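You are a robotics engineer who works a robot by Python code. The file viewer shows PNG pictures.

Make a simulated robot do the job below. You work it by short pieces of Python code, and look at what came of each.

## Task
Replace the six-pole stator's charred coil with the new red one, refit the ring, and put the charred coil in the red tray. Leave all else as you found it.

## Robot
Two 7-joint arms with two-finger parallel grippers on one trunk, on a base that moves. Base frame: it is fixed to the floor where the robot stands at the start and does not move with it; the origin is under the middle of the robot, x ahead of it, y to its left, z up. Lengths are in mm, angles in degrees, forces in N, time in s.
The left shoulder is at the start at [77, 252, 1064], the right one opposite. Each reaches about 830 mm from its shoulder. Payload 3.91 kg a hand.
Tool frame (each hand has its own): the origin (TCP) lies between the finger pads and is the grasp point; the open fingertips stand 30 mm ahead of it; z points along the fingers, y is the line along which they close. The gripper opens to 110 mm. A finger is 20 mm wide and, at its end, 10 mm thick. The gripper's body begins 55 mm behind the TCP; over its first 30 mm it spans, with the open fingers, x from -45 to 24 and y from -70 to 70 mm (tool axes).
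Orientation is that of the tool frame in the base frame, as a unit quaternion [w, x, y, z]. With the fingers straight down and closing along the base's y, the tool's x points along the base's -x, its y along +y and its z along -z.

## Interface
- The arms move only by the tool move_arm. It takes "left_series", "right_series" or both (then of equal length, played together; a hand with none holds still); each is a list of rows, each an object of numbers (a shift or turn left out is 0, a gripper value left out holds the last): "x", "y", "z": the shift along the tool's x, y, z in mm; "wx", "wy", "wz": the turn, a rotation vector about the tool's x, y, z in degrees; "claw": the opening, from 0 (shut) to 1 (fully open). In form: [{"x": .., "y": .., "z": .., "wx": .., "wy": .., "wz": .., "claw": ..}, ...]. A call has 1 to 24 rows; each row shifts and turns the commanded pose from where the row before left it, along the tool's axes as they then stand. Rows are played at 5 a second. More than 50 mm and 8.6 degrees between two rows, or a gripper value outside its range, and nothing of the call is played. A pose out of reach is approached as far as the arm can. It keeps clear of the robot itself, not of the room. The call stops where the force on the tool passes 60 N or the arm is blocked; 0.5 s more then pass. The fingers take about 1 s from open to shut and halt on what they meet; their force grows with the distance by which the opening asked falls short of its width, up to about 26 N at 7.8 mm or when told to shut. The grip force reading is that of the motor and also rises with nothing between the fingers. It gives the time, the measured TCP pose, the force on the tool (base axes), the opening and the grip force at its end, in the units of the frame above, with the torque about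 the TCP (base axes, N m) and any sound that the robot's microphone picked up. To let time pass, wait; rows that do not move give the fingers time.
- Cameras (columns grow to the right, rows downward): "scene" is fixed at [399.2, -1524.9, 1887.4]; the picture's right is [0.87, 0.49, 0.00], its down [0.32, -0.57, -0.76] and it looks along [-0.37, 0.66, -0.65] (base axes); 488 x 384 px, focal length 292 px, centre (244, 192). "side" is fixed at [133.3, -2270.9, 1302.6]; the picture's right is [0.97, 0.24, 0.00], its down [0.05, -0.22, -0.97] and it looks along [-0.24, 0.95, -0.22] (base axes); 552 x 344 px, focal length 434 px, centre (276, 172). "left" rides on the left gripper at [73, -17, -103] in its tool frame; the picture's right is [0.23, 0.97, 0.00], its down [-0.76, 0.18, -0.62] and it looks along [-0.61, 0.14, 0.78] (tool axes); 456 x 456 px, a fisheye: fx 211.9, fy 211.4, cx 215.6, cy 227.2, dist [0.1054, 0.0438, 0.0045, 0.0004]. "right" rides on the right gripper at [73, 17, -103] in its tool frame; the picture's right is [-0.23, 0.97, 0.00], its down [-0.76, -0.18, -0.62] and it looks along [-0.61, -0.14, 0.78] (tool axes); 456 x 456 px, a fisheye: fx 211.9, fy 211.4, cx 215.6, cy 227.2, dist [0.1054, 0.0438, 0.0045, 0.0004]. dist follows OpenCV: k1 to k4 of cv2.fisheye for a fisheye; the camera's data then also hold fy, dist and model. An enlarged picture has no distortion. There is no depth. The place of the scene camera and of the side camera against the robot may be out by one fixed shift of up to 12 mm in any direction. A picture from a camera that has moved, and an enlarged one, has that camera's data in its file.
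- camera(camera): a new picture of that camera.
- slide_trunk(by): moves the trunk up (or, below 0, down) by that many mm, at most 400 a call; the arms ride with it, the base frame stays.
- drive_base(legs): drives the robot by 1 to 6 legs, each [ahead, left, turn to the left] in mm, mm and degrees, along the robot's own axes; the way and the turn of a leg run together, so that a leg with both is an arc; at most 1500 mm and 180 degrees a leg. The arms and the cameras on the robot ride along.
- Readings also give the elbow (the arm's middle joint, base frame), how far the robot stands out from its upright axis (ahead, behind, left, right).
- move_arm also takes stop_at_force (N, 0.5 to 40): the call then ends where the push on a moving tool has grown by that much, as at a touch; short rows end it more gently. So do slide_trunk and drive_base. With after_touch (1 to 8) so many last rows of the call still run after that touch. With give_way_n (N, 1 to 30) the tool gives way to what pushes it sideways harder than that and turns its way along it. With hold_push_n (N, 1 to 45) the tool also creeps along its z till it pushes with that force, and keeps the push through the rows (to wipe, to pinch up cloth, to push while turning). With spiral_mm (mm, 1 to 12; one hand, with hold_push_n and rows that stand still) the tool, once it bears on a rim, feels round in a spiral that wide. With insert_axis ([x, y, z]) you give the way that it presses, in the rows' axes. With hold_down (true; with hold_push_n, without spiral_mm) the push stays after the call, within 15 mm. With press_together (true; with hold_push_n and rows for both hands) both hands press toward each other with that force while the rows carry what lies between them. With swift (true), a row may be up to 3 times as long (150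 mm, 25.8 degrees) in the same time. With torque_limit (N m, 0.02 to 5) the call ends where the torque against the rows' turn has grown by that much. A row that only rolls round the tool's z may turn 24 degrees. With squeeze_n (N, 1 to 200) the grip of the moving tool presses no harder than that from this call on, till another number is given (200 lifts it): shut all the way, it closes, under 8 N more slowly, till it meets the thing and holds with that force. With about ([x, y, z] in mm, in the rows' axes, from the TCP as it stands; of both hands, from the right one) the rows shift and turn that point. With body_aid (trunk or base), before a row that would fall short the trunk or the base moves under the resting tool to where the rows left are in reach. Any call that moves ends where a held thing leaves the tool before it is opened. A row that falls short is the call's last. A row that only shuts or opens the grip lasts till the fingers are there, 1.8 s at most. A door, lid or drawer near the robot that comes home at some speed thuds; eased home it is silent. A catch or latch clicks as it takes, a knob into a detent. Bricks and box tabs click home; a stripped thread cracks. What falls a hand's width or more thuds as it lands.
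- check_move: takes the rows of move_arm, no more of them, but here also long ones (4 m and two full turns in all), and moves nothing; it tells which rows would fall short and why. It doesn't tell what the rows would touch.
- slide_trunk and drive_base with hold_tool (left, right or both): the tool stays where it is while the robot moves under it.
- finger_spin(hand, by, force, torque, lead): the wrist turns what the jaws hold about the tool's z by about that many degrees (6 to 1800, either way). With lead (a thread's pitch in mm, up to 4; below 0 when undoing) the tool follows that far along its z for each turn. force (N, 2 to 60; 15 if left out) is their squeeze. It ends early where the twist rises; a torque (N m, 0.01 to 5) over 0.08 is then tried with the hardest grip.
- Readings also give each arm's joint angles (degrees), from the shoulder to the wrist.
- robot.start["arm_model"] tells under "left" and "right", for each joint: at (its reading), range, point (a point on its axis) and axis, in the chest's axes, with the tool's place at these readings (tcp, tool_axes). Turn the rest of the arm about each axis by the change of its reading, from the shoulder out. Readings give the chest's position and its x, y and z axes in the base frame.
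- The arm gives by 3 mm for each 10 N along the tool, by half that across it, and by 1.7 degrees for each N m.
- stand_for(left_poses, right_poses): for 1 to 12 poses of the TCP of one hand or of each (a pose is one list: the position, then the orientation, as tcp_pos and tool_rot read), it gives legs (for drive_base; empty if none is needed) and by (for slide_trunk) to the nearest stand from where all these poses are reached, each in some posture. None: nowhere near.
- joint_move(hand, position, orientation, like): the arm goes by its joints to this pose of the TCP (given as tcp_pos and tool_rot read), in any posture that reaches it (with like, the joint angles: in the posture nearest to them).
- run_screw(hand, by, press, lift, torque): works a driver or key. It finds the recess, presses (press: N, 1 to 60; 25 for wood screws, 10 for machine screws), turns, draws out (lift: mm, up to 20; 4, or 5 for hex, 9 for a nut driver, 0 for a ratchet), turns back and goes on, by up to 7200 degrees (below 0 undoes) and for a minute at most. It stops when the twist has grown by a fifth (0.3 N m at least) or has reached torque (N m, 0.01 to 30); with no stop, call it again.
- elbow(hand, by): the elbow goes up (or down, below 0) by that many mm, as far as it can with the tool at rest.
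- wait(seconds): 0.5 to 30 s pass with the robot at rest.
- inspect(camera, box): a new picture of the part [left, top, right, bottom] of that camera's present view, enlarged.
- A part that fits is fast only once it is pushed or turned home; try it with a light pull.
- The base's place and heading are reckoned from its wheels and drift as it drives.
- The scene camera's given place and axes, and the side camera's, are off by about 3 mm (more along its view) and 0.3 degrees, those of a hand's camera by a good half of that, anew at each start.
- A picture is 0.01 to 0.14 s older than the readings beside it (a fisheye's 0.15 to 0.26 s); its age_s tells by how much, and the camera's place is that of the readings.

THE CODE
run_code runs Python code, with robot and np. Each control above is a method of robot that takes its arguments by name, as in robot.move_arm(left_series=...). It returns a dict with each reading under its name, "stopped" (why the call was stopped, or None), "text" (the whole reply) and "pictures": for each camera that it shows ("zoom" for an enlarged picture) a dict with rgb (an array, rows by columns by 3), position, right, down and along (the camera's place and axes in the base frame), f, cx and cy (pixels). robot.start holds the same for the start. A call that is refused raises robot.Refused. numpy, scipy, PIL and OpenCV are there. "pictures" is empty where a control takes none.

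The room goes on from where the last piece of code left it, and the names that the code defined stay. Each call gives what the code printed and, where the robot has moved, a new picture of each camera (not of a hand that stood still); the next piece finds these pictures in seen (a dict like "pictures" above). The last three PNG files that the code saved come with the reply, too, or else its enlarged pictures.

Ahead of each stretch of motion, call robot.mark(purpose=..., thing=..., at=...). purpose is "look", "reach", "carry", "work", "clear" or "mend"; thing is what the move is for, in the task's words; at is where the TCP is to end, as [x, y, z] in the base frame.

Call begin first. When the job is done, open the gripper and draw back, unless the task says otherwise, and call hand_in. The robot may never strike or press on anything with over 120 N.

Request:
begin()

```text
The code runs in /workdir/runs/start0.
time_s: 0.0
left_tcp_pos: [500.0, 246.3, 994.4]
left_tool_rot: [0.0, 0.0, 1.0, 0.0]
left_force: [-0.7, 1.1, -0.4]
left_moment: [-0.01, 0.02, 0.02]
left_finger_gap: 109.9
left_finger_force: 0.1
left_joint angles: [125.7, 47.5, -73.7, 104.2, -82.8, 107.7, -121.7]
left_elbow: [323.9, 480.1, 1089.0]
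right_tcp_pos: [408.5, -139.8, 1036.6]
right_tool_rot: [0.0, 0.0, 1.0, 0.001]
right_force: [0.5, 0.3, 0.0]
right_moment: [-0.02, -0.03, 0.0]
right_finger_gap: 110.0
right_finger_force: 0.1
right_joint angles: [123.9, 33.5, -61.6, 117.1, -74.2, 115.2, -92.4]
right_elbow: [367.4, -412.2, 1087.4]
trunk travel left (down, up): [-327.0, 187.0]
robot x, y, heading: [0.2, -1.5, -0.1]
stands out: [552.0, 311.0, 552.0, 488.0]
chest position: [59.9, 0.2, 1074.5]
chest axes: [[0.8467, 0.0, -0.5321], [0.0, 1.0, 0.0], [0.5321, 0.0, 0.8467]]
at 0 s; pictures: scene, right, left, side
```

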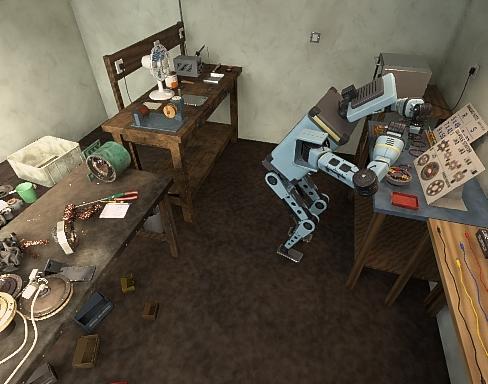

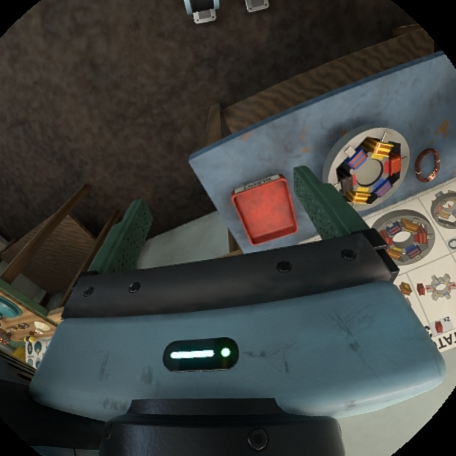

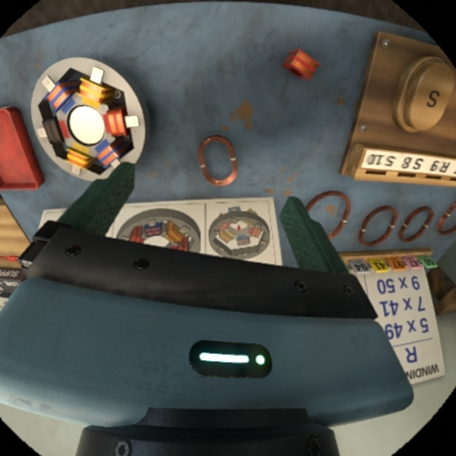

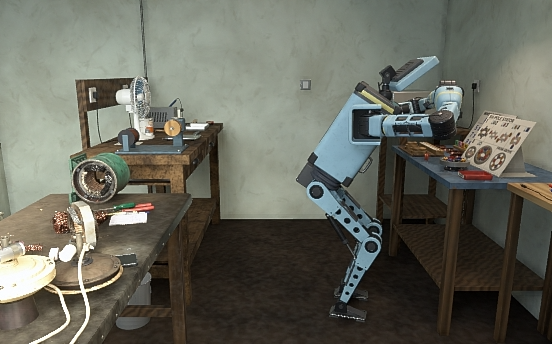

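```python
print(robot.start.keys())
for k,v in robot.start['pictures'].items():
    print(k,{a:b for a,b in v.items() if a!='rgb'})
from PIL import Image
def save(p,name): Image.fromarray(p['rgb']).save(name)
r=robot.inspect(camera='left',box=[20,45,160,185]); save(r['pictures']['zoom'],'a.png'); print(r['text']); print({a:b for a,b in r['pictures']['zoom'].items() if a!='rgb'})
r=robot.inspect(camera='scene',box=[395,95,488,215]); save(r['pictures']['zoom'],'b.png')
r=robot.inspect(camera='side',box=[450,100,545,190]); save(r['pictures']['zoom'],'c.png')
```

```text
dict_keys(['stopped', 'text', 'time_s', 'left_tcp_pos', 'left_tool_rot', 'left_force', 'left_moment', 'left_finger_gap', 'left_finger_force', 'left_joint angles', 'left_elbow', 'right_tcp_pos', 'right_tool_rot', 'right_force', 'right_moment', 'right_finger_gap', 'right_finger_force', 'right_joint angles', 'right_elbow', 'trunk travel left (down, up)', 'robot x, y, heading', 'stands out', 'chest position', 'chest axes', 'pictures', 'arm_model'])
scene {'position': array([  399.2, -1524.9,  1887.4]), 'right': array([0.8698, 0.4935, 0.    ]), 'down': array([ 0.3209, -0.5656, -0.7597]), 'along': array([-0.3749,  0.6608, -0.6503]), 'f': 292.4, 'cx': 244.0, 'cy': 192.0, 'age_s': 0.047}
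right {'position': array([ 336.1, -122. , 1138. ]), 'right': array([ 2.268e-01,  9.740e-01, -2.000e-04]), 'down': array([ 0.7614, -0.1771,  0.6236]), 'along': array([ 0.6073, -0.1417, -0.7817]), 'f': 211.9, 'cx': 215.6, 'cy': 227.2, 'fy': 211.4, 'dist': array([0.1054, 0.0438, 0.0045, 0.0004]), 'model': 'fisheye', 'age_s': 0.248}
left {'position': array([ 428.1,  228.7, 1098.3]), 'right': array([-0.2269,  0.974 ,  0.    ]), 'down': array([0.7614, 0.1774, 0.6235]), 'along': array([ 0.6072,  0.1414, -0.7818]), 'f': 211.9, 'cx': 215.6, 'cy': 227.2, 'fy': 211.4, 'dist': array([0.1054, 0.0438, 0.0045, 0.0004]), 'model': 'fisheye', 'age_s': 0.231}
side {'position': array([  133.3, -2270.9,  1302.6]), 'right': array([0.9703, 0.242 , 0.    ]), 'down': array([ 0.0542, -0.2174, -0.9746]), 'along': array([-0.2359,  0.9456, -0.2241]), 'f': 434.5, 'cx': 276.0, 'cy': 172.0, 'age_s': 0.017}
2.04 times; it has an f, cx and cy of its own
{'position': array([ 428.1,  228.7, 1098.3]), 'right': array([-0.2269,  0.974 ,  0.    ]), 'down': array([0.7614, 0.1774, 0.6235]), 'along': array([ 0.6072,  0.1414, -0.7818]), 'f': 431.8, 'cx': 572.0, 'cy': 539.2, 'age_s': 0.231}
at 0 s; pictures: a.png, b.png, c.png
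```

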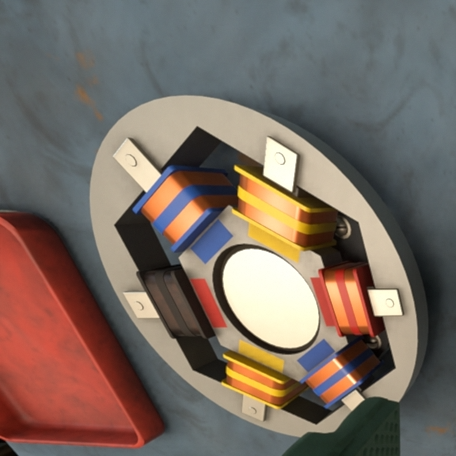

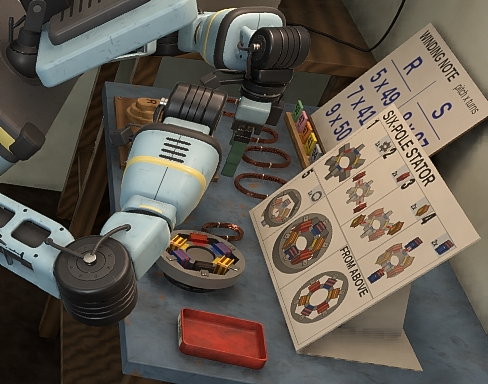

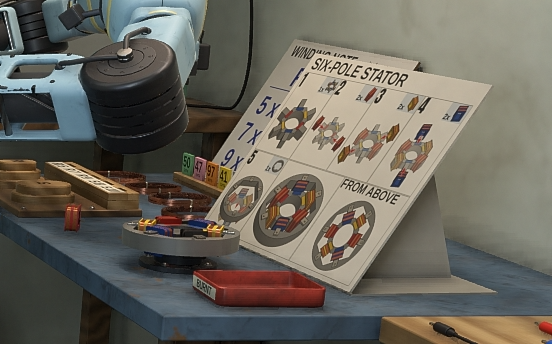

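```python
def insp(cam,box,name,scale=2):
    r=robot.inspect(camera=cam,box=box); p=r['pictures']['zoom']
    im=Image.fromarray(p['rgb']); im=im.resize((im.width*scale,im.height*scale),Image.BICUBIC); im.save(name); return p
z1=insp('side',[470,108,535,178],'a.png')
z2=insp('scene',[420,120,485,205],'b.png')
z3=insp('side',[435,145,485,180],'c.png')
```

```text
at 0 s; pictures: a.png, b.png, c.png
```

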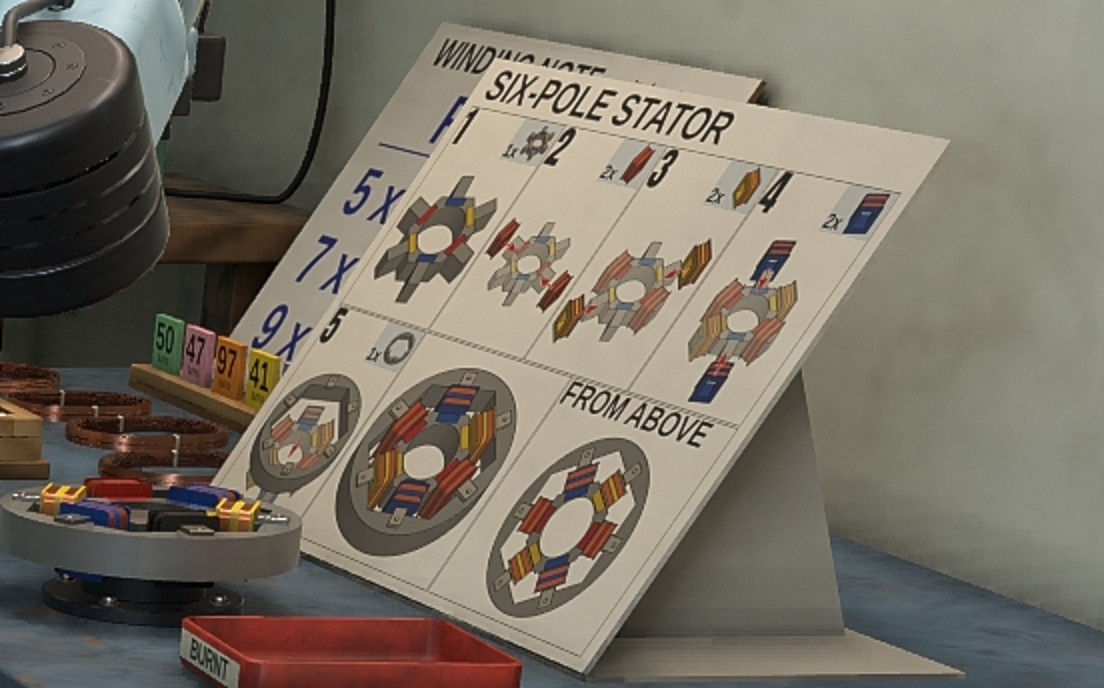

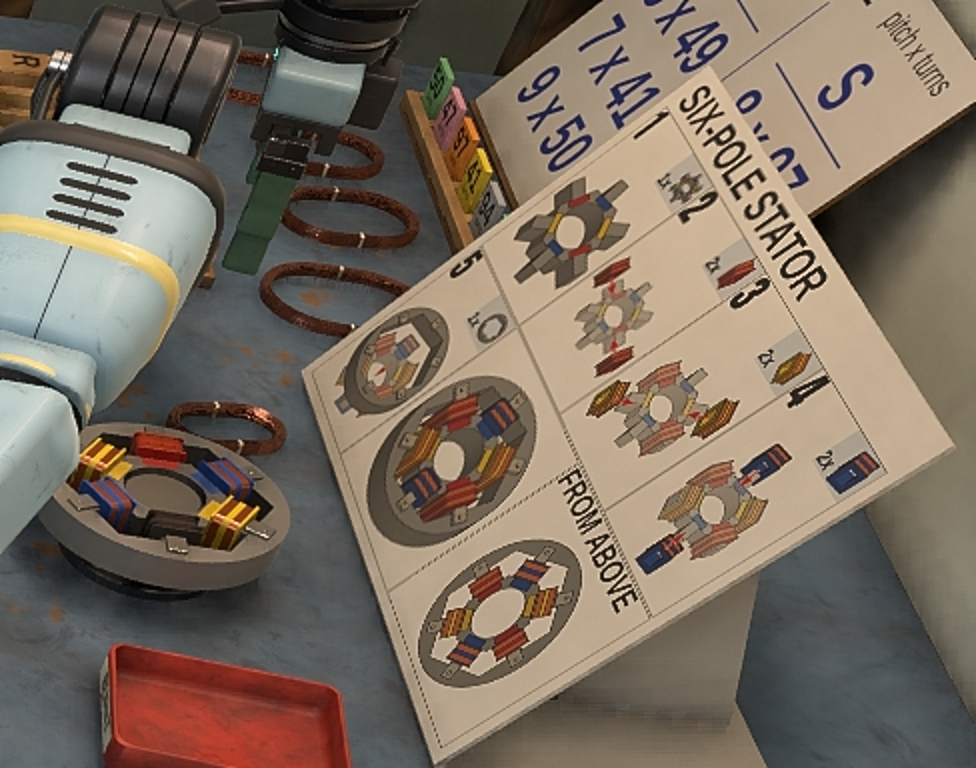

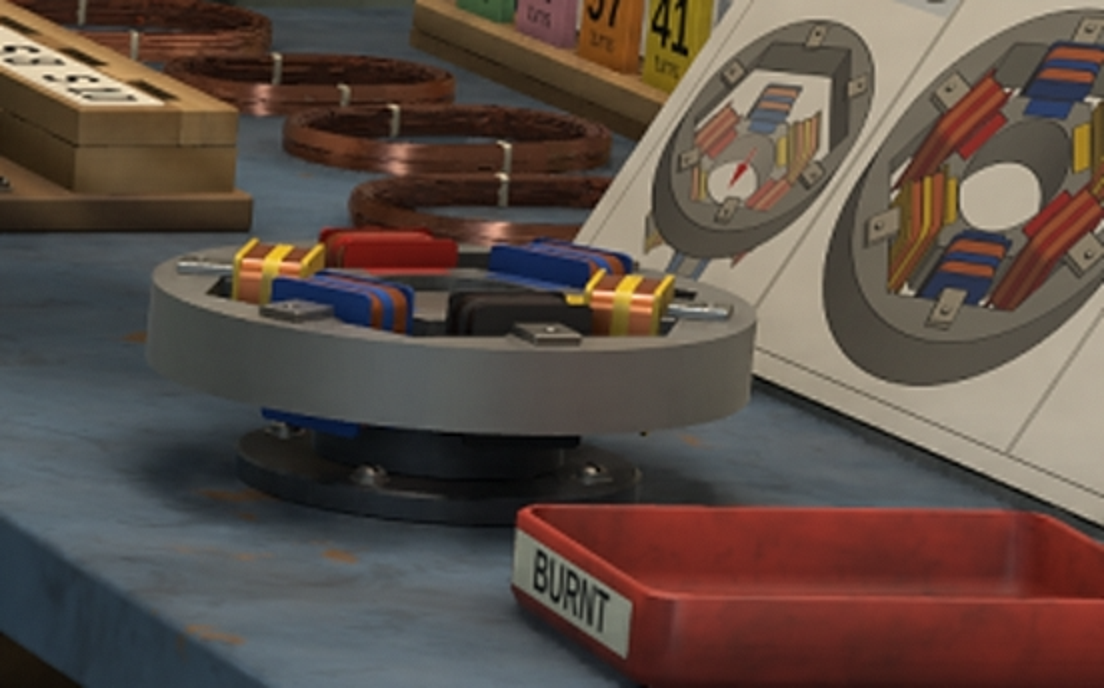

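```python
zR=insp('right',[318,118,418,218],'a.png')
zL=insp('left',[25,50,155,180],'b.png')
zN=insp('left',[275,38,327,90],'c.png')
for z in (zR,zL,zN): print(z['f'],z['cx'],z['cy'])
```

```text
620.0 -316.2 450.8
469.4 594.1 558.7
1103.6 -314.6 1257.2
at 0 s; pictures: a.png, b.png, c.png
```

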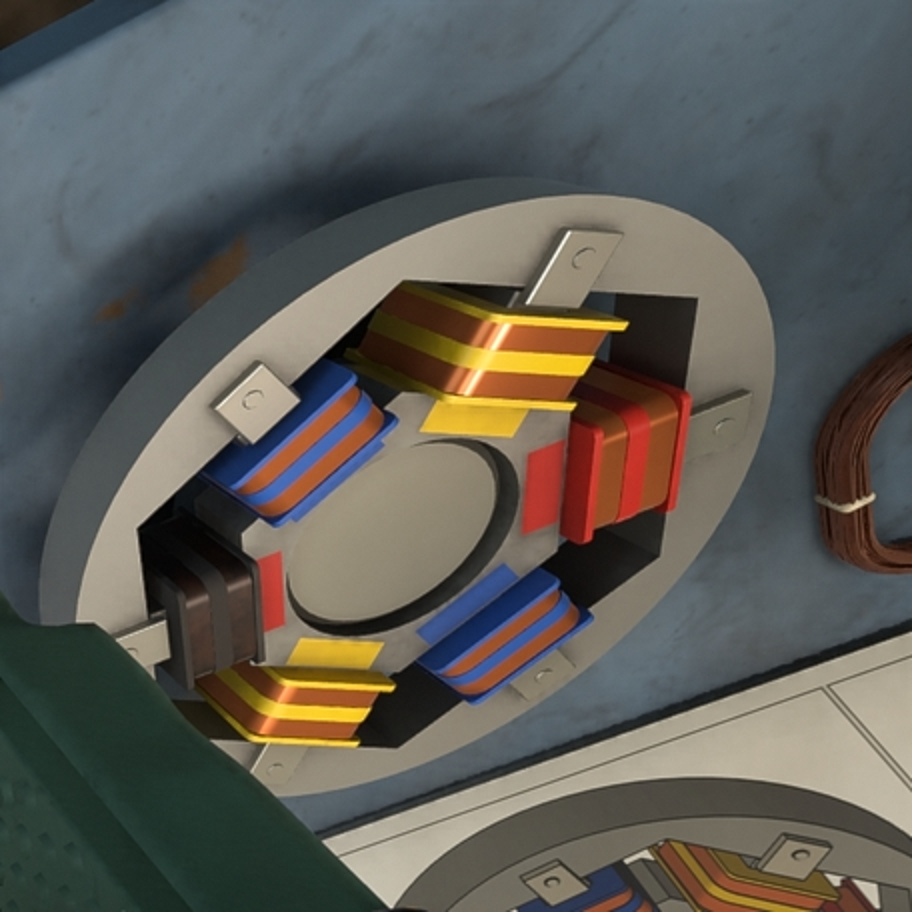

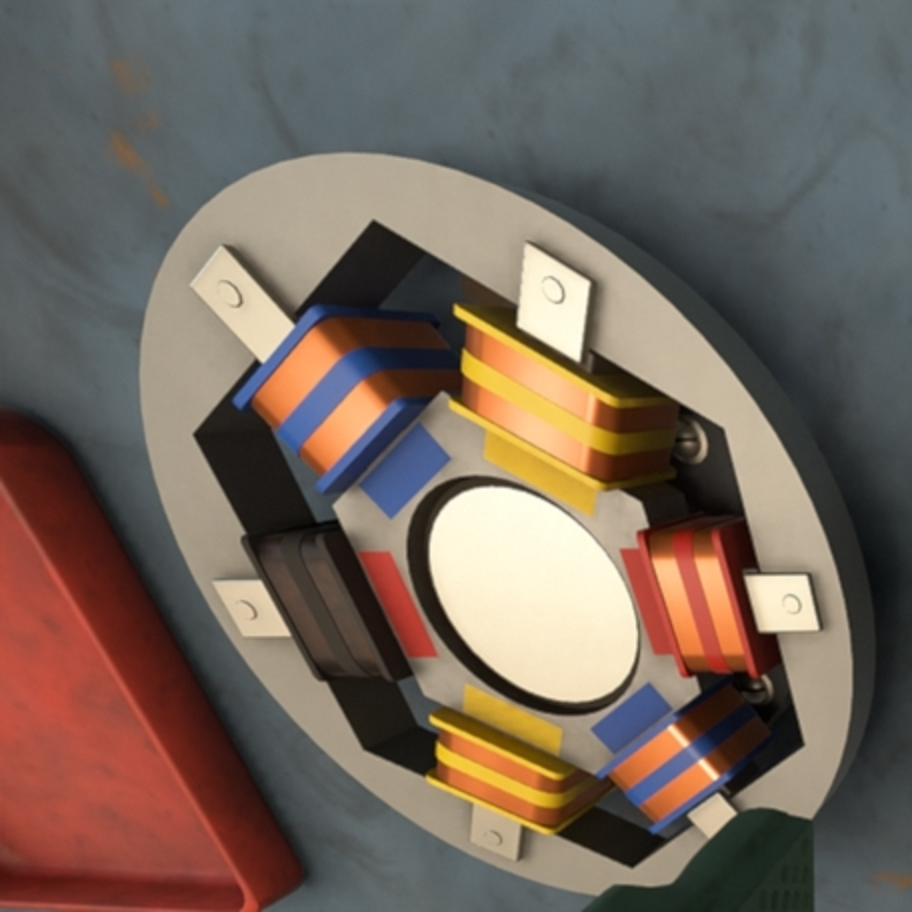

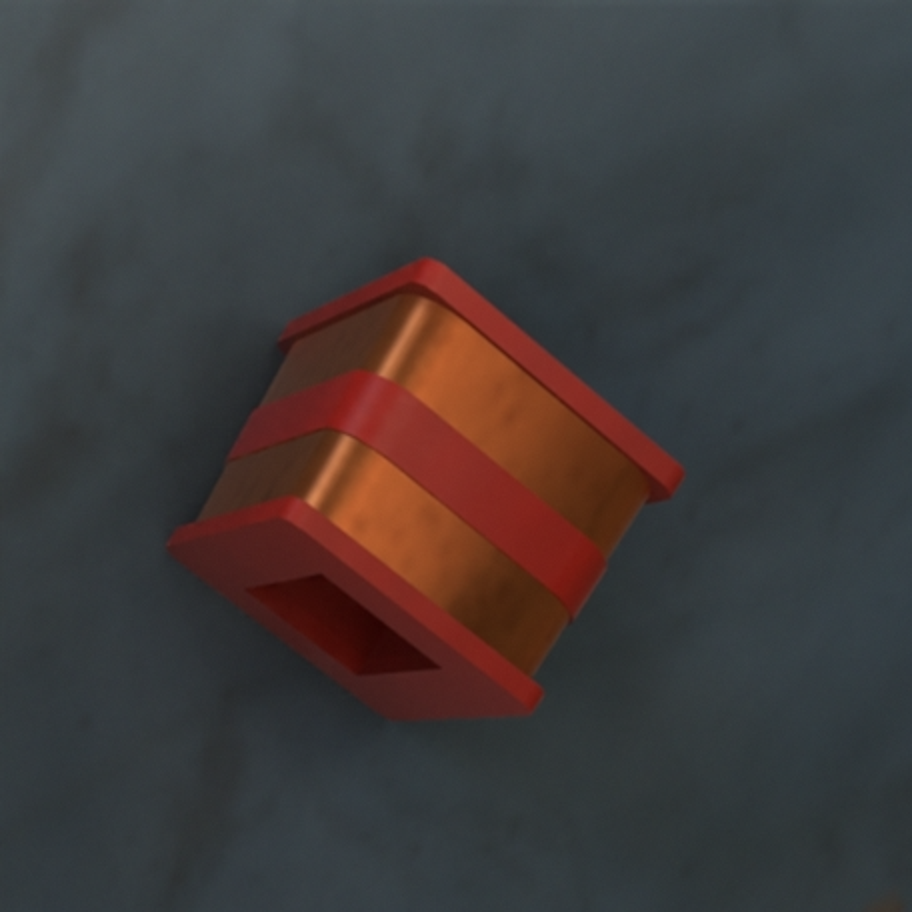

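```python
import cv2
from scipy.spatial.transform import Rotation as Rot
from PIL import ImageDraw
np.set_printoptions(precision=2,suppress=True,linewidth=150)
def ray(p,u,v,s=2):
    u=u/s; v=v/s
    if p.get('model')=='fisheye':
        K=np.array([[p['f'],0,p['cx']],[0,p['fy'],p['cy']],[0,0,1.]])
        xy=cv2.fisheye.undistortPoints(np.array([[[u,v]]],float),K,np.array(p['dist']))[0,0]
    else: xy=((u-p['cx'])/p['f'],(v-p['cy'])/p['f'])
    d=p['right']*xy[0]+p['down']*xy[1]+p['along']
    return np.array(p['position'],float),d/np.linalg.norm(d)
def proj(p,X,s=2):
    X=np.atleast_2d(X)-p['position']
    c=np.stack([X@p['right'],X@p['down'],X@p['along']],1)
    if p.get('model')=='fisheye':
        r=np.hypot(c[:,0],c[:,1]); th=np.arctan2(r,c[:,2]); k=p['dist']
        td=th*(1+k[0]*th**2+k[1]*th**4+k[2]*th**6+k[3]*th**8)
        return np.stack([p['f']*td*c[:,0]/r+p['cx'],p['fy']*td*c[:,1]/r+p['cy']],1)*s
    return np.stack([p['f']*c[:,0]/c[:,2]+p['cx'],p['f']*c[:,1]/c[:,2]+p['cy']],1)*s
def tri(*rs):
    A=np.zeros((3,3));b=np.zeros(3)
    for o,d in rs:
        M=np.eye(3)-np.outer(d,d);A+=M;b+=M@o
    X=np.linalg.solve(A,b)
    return X,[round(float(np.linalg.norm(np.cross(X-o,d))),2) for o,d in rs]
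def onz(p,u,v,z,s=2):
    o,d=ray(p,u,v,s); return o+d*(z-o[2])/d[2]
prs={'rv_yn':((583,258),(553,289)),'rv_r':((725,426),(792,603)),'rv_yf':((276,769),(493,837)),'rv_c':((132,651),(246,609)),'rv_bn':((252,400),(230,293)),
'h_bn_yn':((404,280),(374,220)),'h_yn_r':((697,297),(723,428)),'h_r_bf':((660,557),(804,744)),'h_bf_yf':((397,748),(633,867)),'h_c_bn':((138,528),(194,434))}
P={}
for k,(a,b) in prs.items():
    P[k],e=tri(ray(zR,*a),ray(zL,*b)); print(k,P[k],e)
print(robot.start['arm_model'])
```

```text
rv_yn [445.01 106.96 858.37] [0.94, 0.94]
rv_r [489.88 150.04 858.05] [0.66, 0.66]
rv_yf [563.57  72.23 859.  ] [0.05, 0.05]
rv_c [518.23  29.77 859.38] [0.06, 0.06]
rv_bn [459.62  46.65 858.85] [0.89, 0.89]
h_bn_yn [442.37  74.55 855.49] [0.88, 0.88]
h_yn_r [460.32 135.88 854.83] [0.71, 0.71]
h_r_bf [522.55 151.1  855.14] [0.63, 0.63]
h_bf_yf [566.68 104.84 854.95] [0.37, 0.37]
h_c_bn [486.31  28.37 855.84] [0.68, 0.68]
{'left': {'at': [125.67, 47.5, -73.66, 104.22, -82.79, 107.71, -121.74], 'range': [[-66.0, 170.0], [-23.0, 147.0], [-147.0, 147.0], [2.0, 144.0], [-164.0, 164.0], [-115.0, 115.0], [-172.0, 172.0]], 'point': [[20.0, 182.0, 0.0], [20.0, 252.0, 0.0], [74.8, 325.6, 39.3], [215.0, 477.9, 150.4], [259.8, 415.0, 218.1], [314.8, 245.8, 327.7], [344.1, 245.9, 281.2]], 'axis': [[0.0, -1.0, 0.0], [-0.5832, 0.0, 0.8124], [-0.5489, -0.7372, -0.394], [0.7281, -0.1901, -0.6586], [-0.2632, 0.8096, -0.5246], [0.7193, 0.5271, 0.4525], [-0.5324, -0.0003, 0.8465]], 'slides': [False, False, False, False, False, False, False], 'tcp': [416.0, 245.9, 166.9], 'tool_axes': [[-0.8465, -0.0012, -0.5324], [-0.0012, 1.0, -0.0004], [0.5324, 0.0003, -0.8465]]}, 'right': {'at': [123.93, 33.46, -61.56, 117.12, -74.19, 115.16, -92.42], 'range': [[-66.0, 170.0], [-23.0, 147.0], [-147.0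, 147.0], [2.0, 144.0], [-164.0, 164.0], [-115.0, 115.0], [-172.0, 172.0]], 'point': [[20.0, -182.0, 0.0], [20.0, -252.0, 0.0], [89.1, -307.1, 46.5], [254.5, -413.5, 174.9], [255.7, -329.3, 233.9], [215.2, -140.4, 313.3], [244.5, -140.4, 266.7]], 'axis': [[0.0, -1.0, 0.0], [0.5582, 0.0, -0.8297], [0.6922, -0.5514, 0.4656], [-0.7087, -0.3972, 0.5831], [-0.194, 0.9043, 0.3803], [-0.8458, 0.0422, -0.5319], [0.5324, 0.0, -0.8465]], 'slides': [False, False, False, False, False, False, False], 'tcp': [316.4, -140.4, 152.4], 'tool_axes': [[-0.8465, -0.0001, -0.5324], [-0.0001, 1.0, 0.0], [0.5324, 0.0, -0.8465]]}}
at 0 s; pictures: none, as the robot has not moved
```

```python
def rect(p,c,z,half=100,res=4,ang=0):
    n=int(2*half*res)
    jj,ii=np.meshgrid(np.arange(n),np.arange(n))
    a=half-(ii+.5)/res; b=half-(jj+.5)/res   # up=+x, left=+y
    ca,sa=np.cos(np.radians(ang)),np.sin(np.radians(ang))
    X=np.stack([c[0]+a*ca-b*sa,c[1]+a*sa+b*ca,np.full(a.shape,z)],-1).reshape(-1,3)
    uv=proj(p,X,1).reshape(n,n,2).astype(np.float32)-0.5
    return cv2.remap(p['rgb'],uv[...,0],uv[...,1],cv2.INTER_CUBIC)
def grid(im,half,res,step=10,c=(0,0)):
    im=Image.fromarray(im); d=ImageDraw.Draw(im,'RGBA')
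    for t in range(-int(half//step)*step,int(half)+1,step):
        q=(half-t)*res
        d.line([(q,0),(q,im.height)],fill=(0,255,0,60 if t else 160)); d.line([(0,q),(im.width,q)],fill=(0,255,0,60 if t else 160))
        d.text((q+2,2),str(round(t+c[1])),fill=(255,255,0)); d.text((2,q+2),str(round(t+c[0])),fill=(255,255,0))
    return im
C=np.array([504.2,89.8]); A0=-76.6
grid(rect(zL,C,855.2,90,5,A0+90),90,5).save('a.png')
grid(rect(zR,C,855.2,90,5,A0+90),90,5).save('b.png')
S=robot.start['pictures']
grid(rect(S['left'],(500,150),815,400,1.2),400,1.2,50,(500,150)).save('c.png')
```

```text
at 0 s; pictures: a.png, b.png, c.png
```

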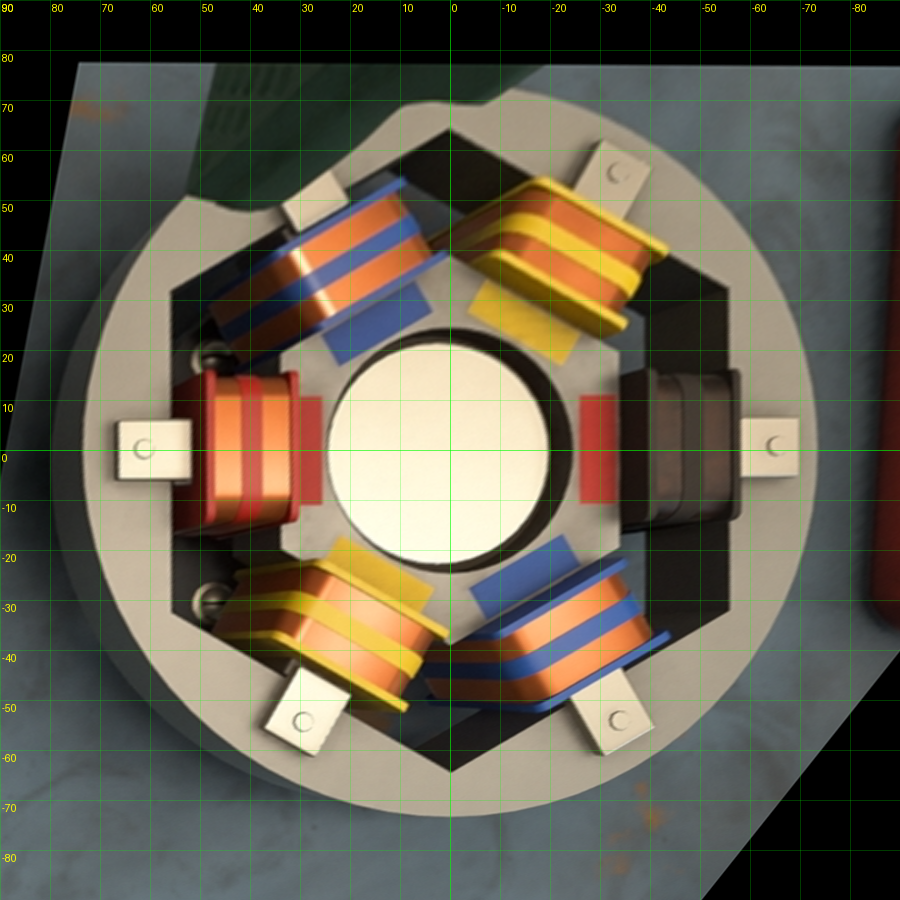

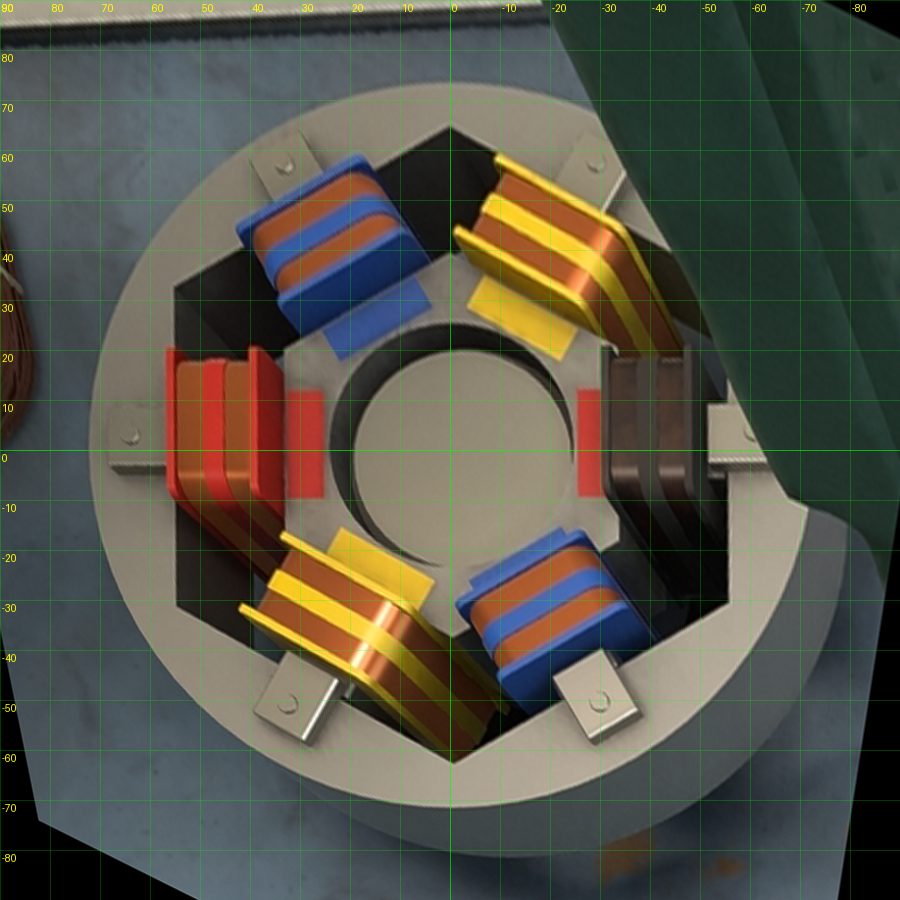

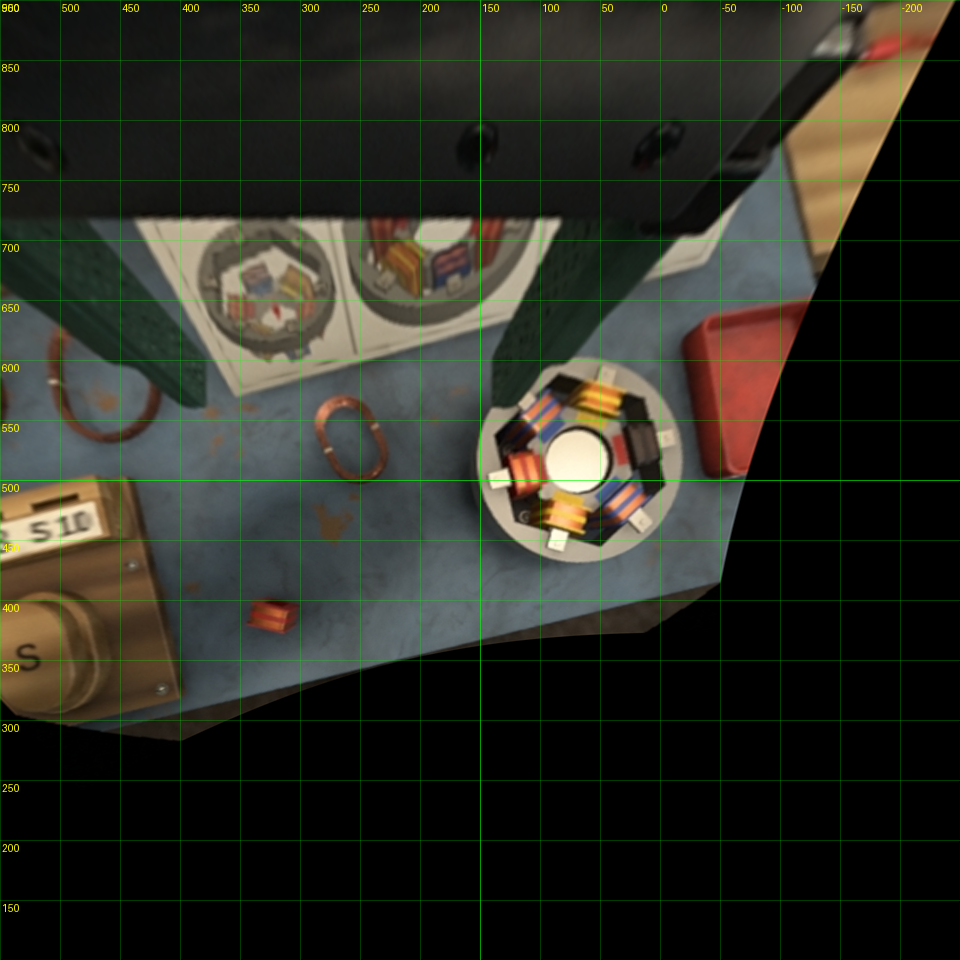

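```python
f1=insp('left',[30,150,150,270],'a.png')
f2=insp('left',[255,180,375,300],'b.png')
f3=insp('scene',[400,115,440,155],'c.png')
for z in (f1,f2,f3): print(z['f'],z['cx'],z['cy'])
```

```text
604.0 647.2 289.5
661.0 -124.1 179.8
2806.8 -1445.6 739.2
at 0 s; pictures: a.png, b.png, c.png
```

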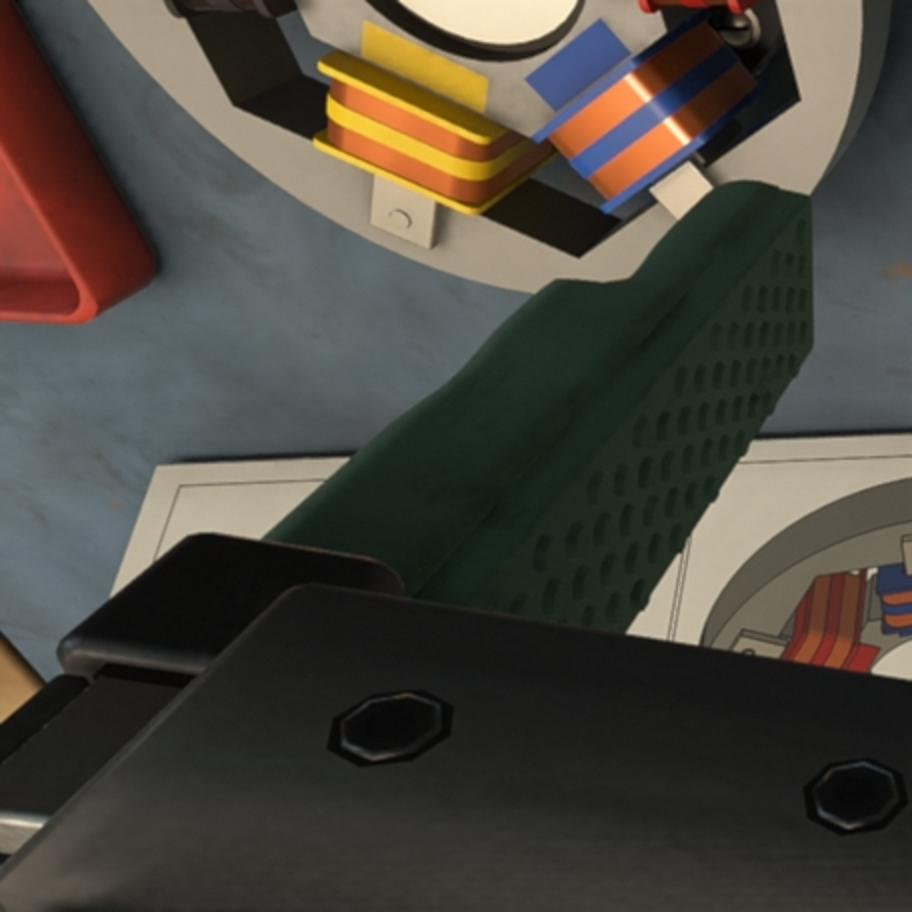

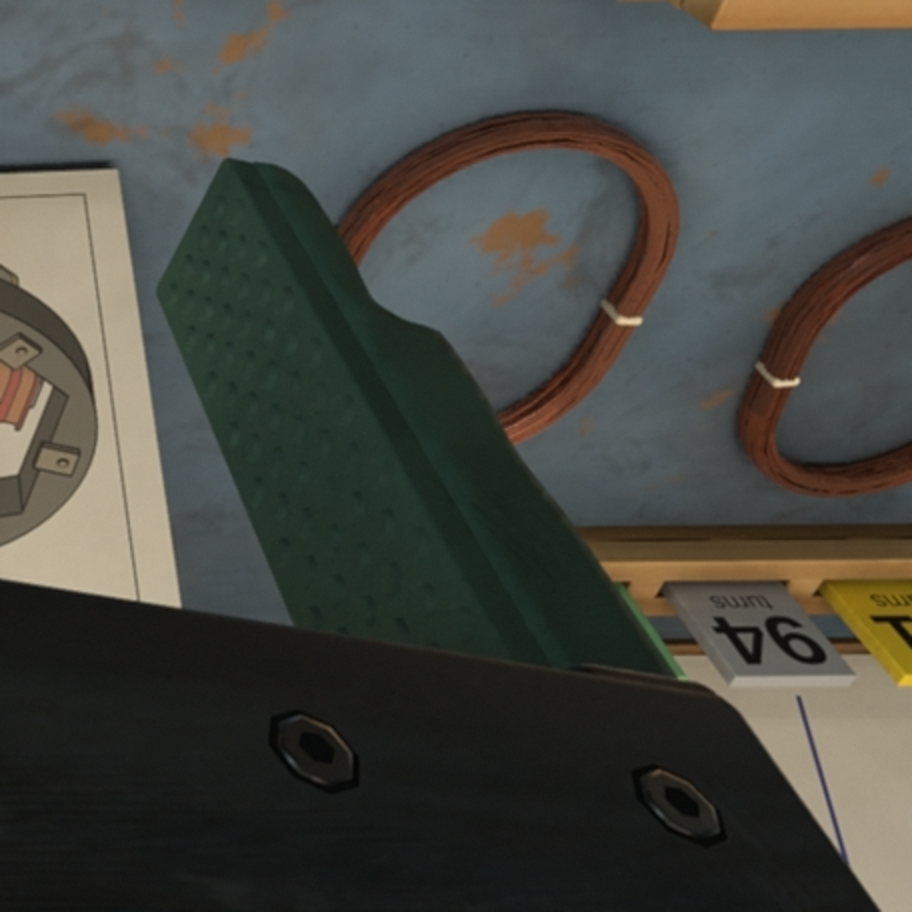

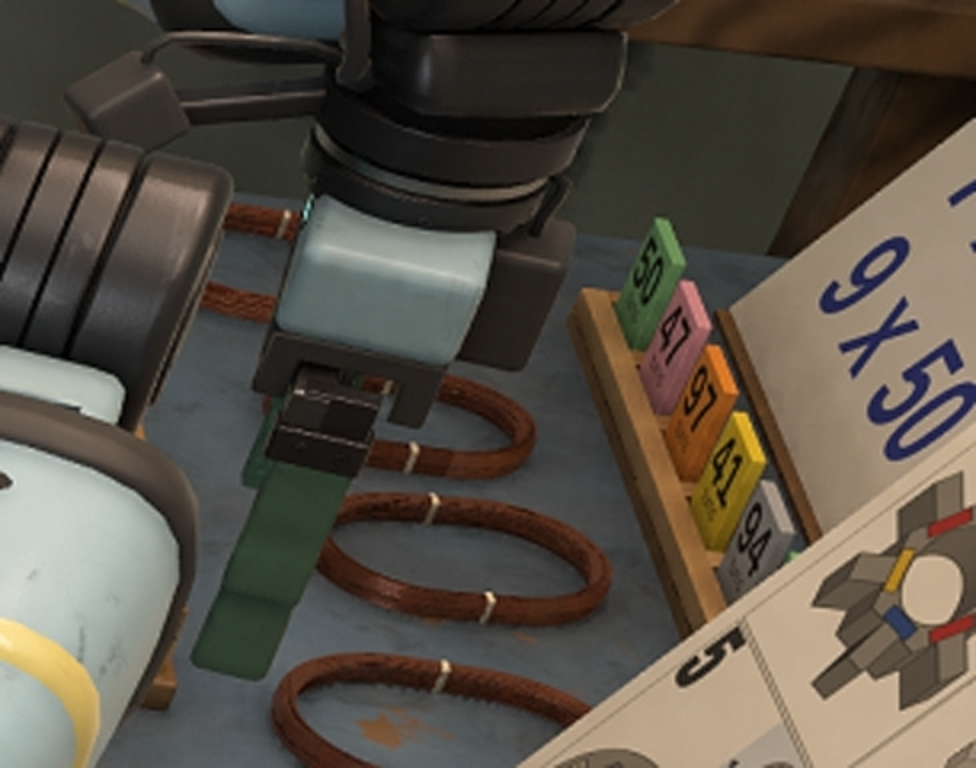

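```python
def Rq(q): return Rot.from_quat([q[1],q[2],q[3],q[0]]).as_matrix()
def qR(R): q=Rot.from_matrix(R).as_quat(); return [q[3],q[0],q[1],q[2]]
st=robot.start
RL=Rq(st['left_tool_rot']); pL=np.array(st['left_tcp_pos'])
def ontool(p,u,v,R,t,ax,val):
    o,d=ray(p,u,v); o=R.T@(o-t); d=R.T@d
    return o+d*(val-o[ax])/d[ax]
print('cam in tool',RL.T@(f1['position']-pL))
for uv in [(228,157),(250,161),(272,164),(300,180),(335,225),(372,297),(400,318),(440,332),(500,420),(580,530),(680,675),(535,660)]:
    print(uv,ontool(f2,*uv,RL,pL,0,10))
print(ontool(f2,228,157,RL,pL,1,55),ontool(f2,157,293,RL,pL,1,55),ontool(f2,292,622,RL,pL,1,55))
for uv in [(810,196),(775,186),(745,181),(718,188),(680,222),(632,277),(600,282),(556,280),(500,325),(440,392),(265,538)]:
    print(uv,ontool(f1,*uv,RL,pL,0,10))
print(ontool(f1,810,196,RL,pL,1,-55),ontool(f1,813,345,RL,pL,1,-55),ontool(f1,627,630,RL,pL,1,-55))
# coil corners
for k,(a,b) in {'yn_out_left':((402,282),(455,305)),'yn_outR':((628,322),(672,402)),'red_in_far':((582,543),(683,676)),'red_out_far':((675,512),(748,675)),'ch_in':((263,662),(385,680)),'ch_out':((190,690),(318,680))}.items():
    print(k,tri(ray(zR,*a),ray(zL,*b)))
t1=insp('right',[215,140,335,260],'a.png')
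t2=insp('right',[365,85,455,195],'b.png')
t3=insp('left',[160,75,300,215],'c.png')
```

```text
cam in tool [  71.9  -17.6 -103.9]
(228, 157) [10.   52.82 28.95]
(250, 161) [10.   55.62 29.15]
(272, 164) [10.   58.53 29.6 ]
(300, 180) [10.   61.15 27.03]
(335, 225) [10.   62.09 17.9 ]
(372, 297) [10.   60.98  4.17]
(400, 318) [10.   62.84  1.2 ]
(440, 332) [10.   66.74  0.07]
(500, 420) [ 10.    66.86 -13.1 ]
(580, 530) [ 10.    67.52 -26.81]
(680, 675) [ 10.    67.71 -41.66]
(535, 660) [ 10.    55.13 -42.54]
[ 8.09 55.   33.06] [-12.2   55.    33.08] [-12.2   55.   -20.76]
(810, 196) [ 10.   -58.99  28.83]
(775, 186) [ 10.   -62.98  29.45]
(745, 181) [ 10.   -66.1   29.08]
(718, 188) [ 10.   -67.85  25.91]
(680, 222) [ 10.   -68.16  16.28]
(632, 277) [ 10.   -67.58   3.33]
(600, 282) [ 10.   -69.57   1.26]
(556, 280) [ 10.   -72.89   0.05]
(500, 325) [ 10.   -73.28  -9.14]
(440, 392) [ 10.   -72.37 -20.23]
(265, 538) [ 10.   -73.1  -39.74]
[ 15.96 -55.    16.04] [ -1.29 -55.    16.18] [ -1.58 -55.   -31.31]
yn_out_left (array([449.94,  81.32, 844.99]), [2.28, 2.28])
yn_outR (array([460.56, 124.72, 853.77]), [3.02, 3.02])
red_in_far (array([510.42, 125.87, 861.65]), [0.56, 0.56])
red_out_far (array([505.82, 141.65, 863.93]), [0.41, 0.41])
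ch_in (array([525.83,  59.18, 863.62]), [0.0, 0.0])
ch_out (array([529.97,  43.37, 863.11]), [0.35, 0.35])
at 0 s; pictures: a.png, b.png, c.png
```

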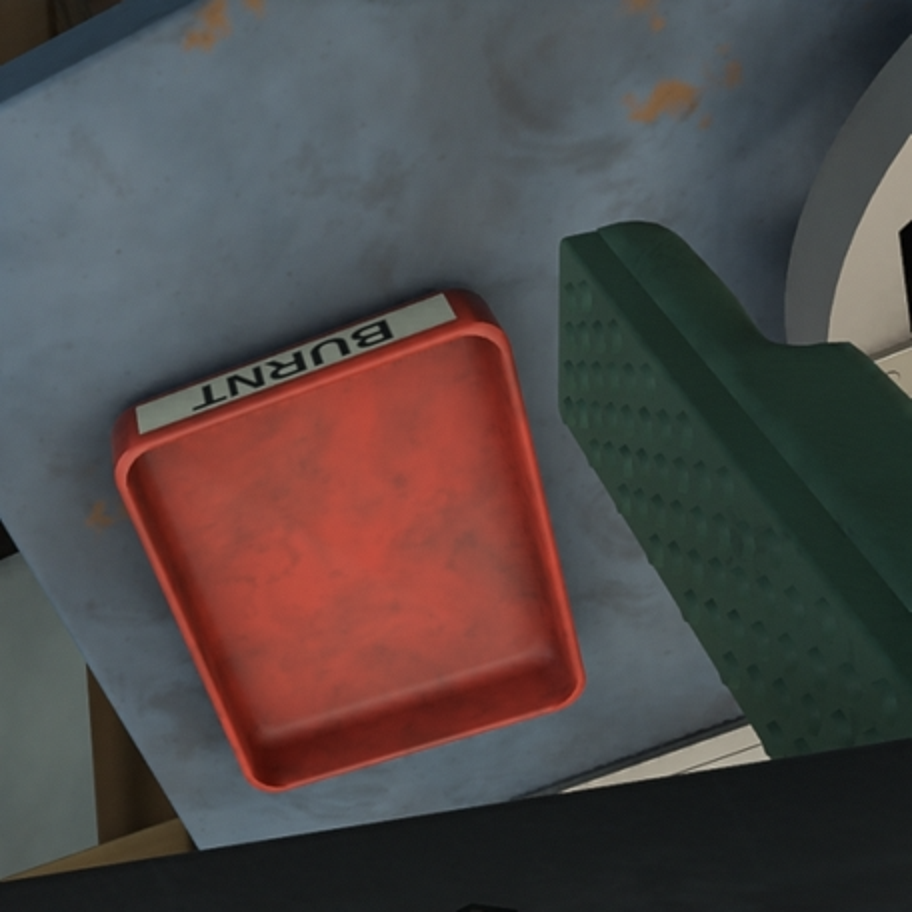

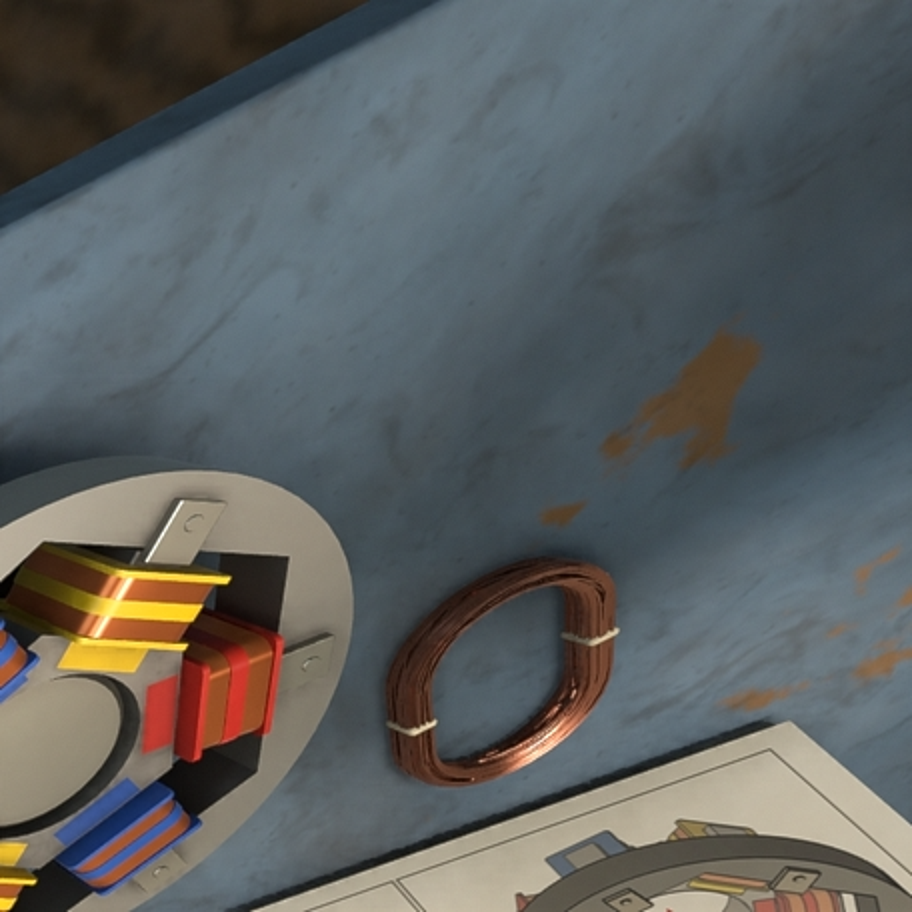

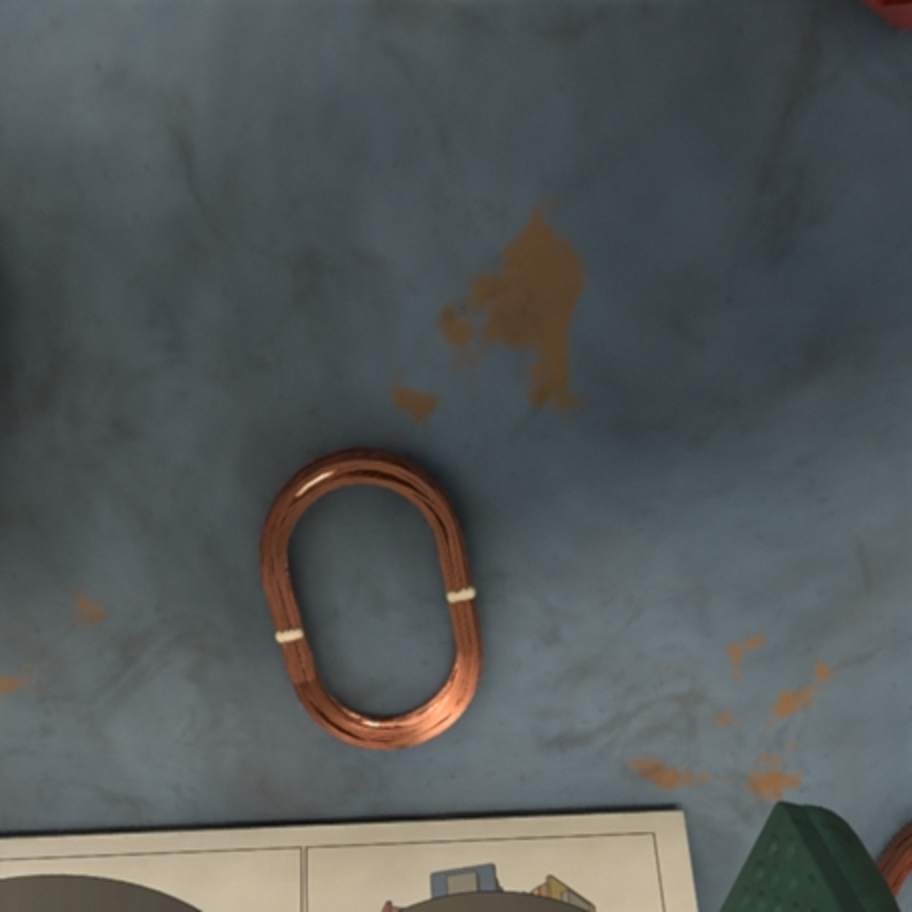

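```python
for k,(a,b) in {'stain':((562,514),(415,403)),'board':((790,721),(682,810)),'boardline':((772,750),(654,832)),'st2':((757,698),(660,772)),'tie':((592,641),(461,595))}.items():
    print(k,tri(ray(t2,*a),ray(t3,*b)))
g1=insp('right',[105,180,175,280],'a.png')
g2=insp('right',[275,150,345,220],'b.png')
```

```text
stain (array([488.61, 255.66, 803.36]), [0.67, 0.67])
board (array([572.91, 356.34, 808.71]), [0.53, 0.53])
boardline (array([578.54, 348.84, 814.62]), [0.63, 0.63])
st2 (array([565.08, 347.54, 803.93]), [0.42, 0.42])
tie (array([527.82, 277.46, 810.01]), [1.18, 1.18])
at 0 s; pictures: a.png, b.png
```

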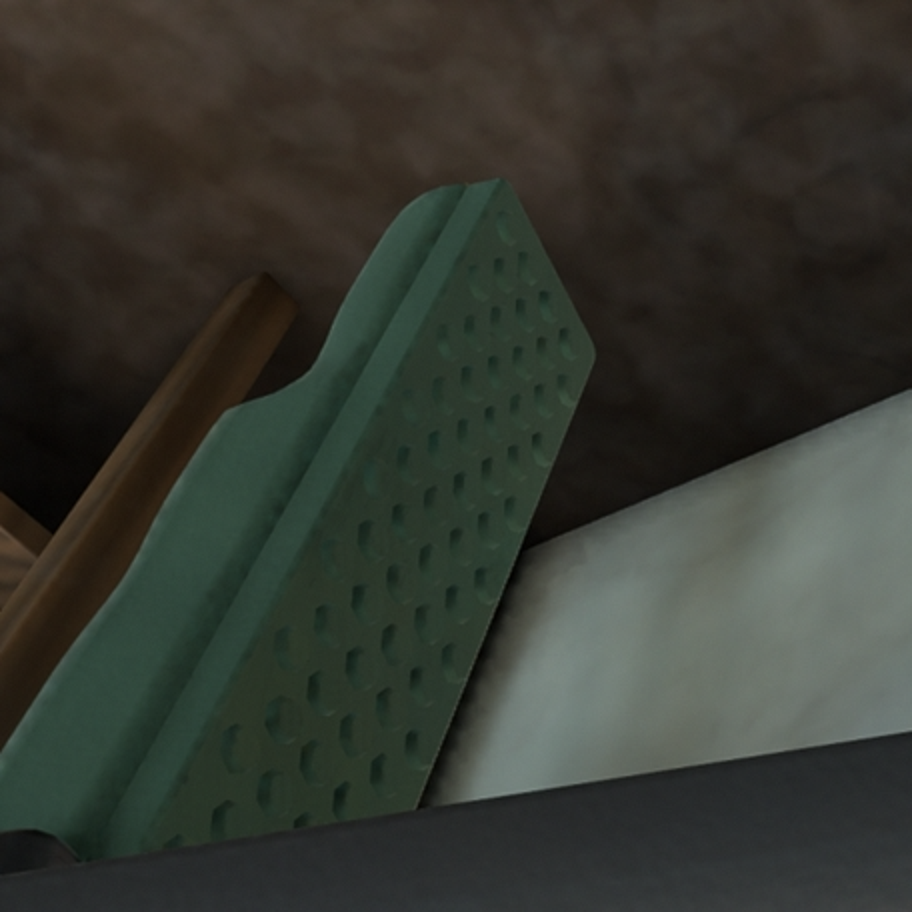

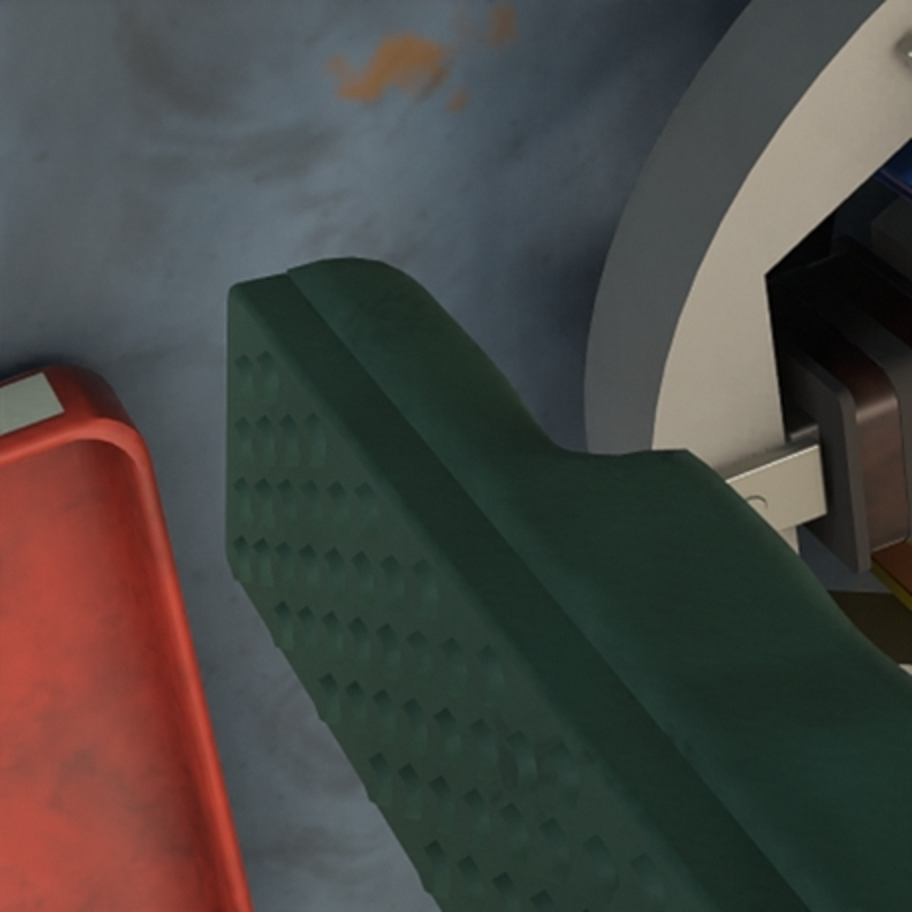

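```python
h1=insp('left',[90,145,160,215],'a.png')
h2=insp('left',[262,182,332,252],'b.png')
```

```text
at 0 s; pictures: a.png, b.png
```

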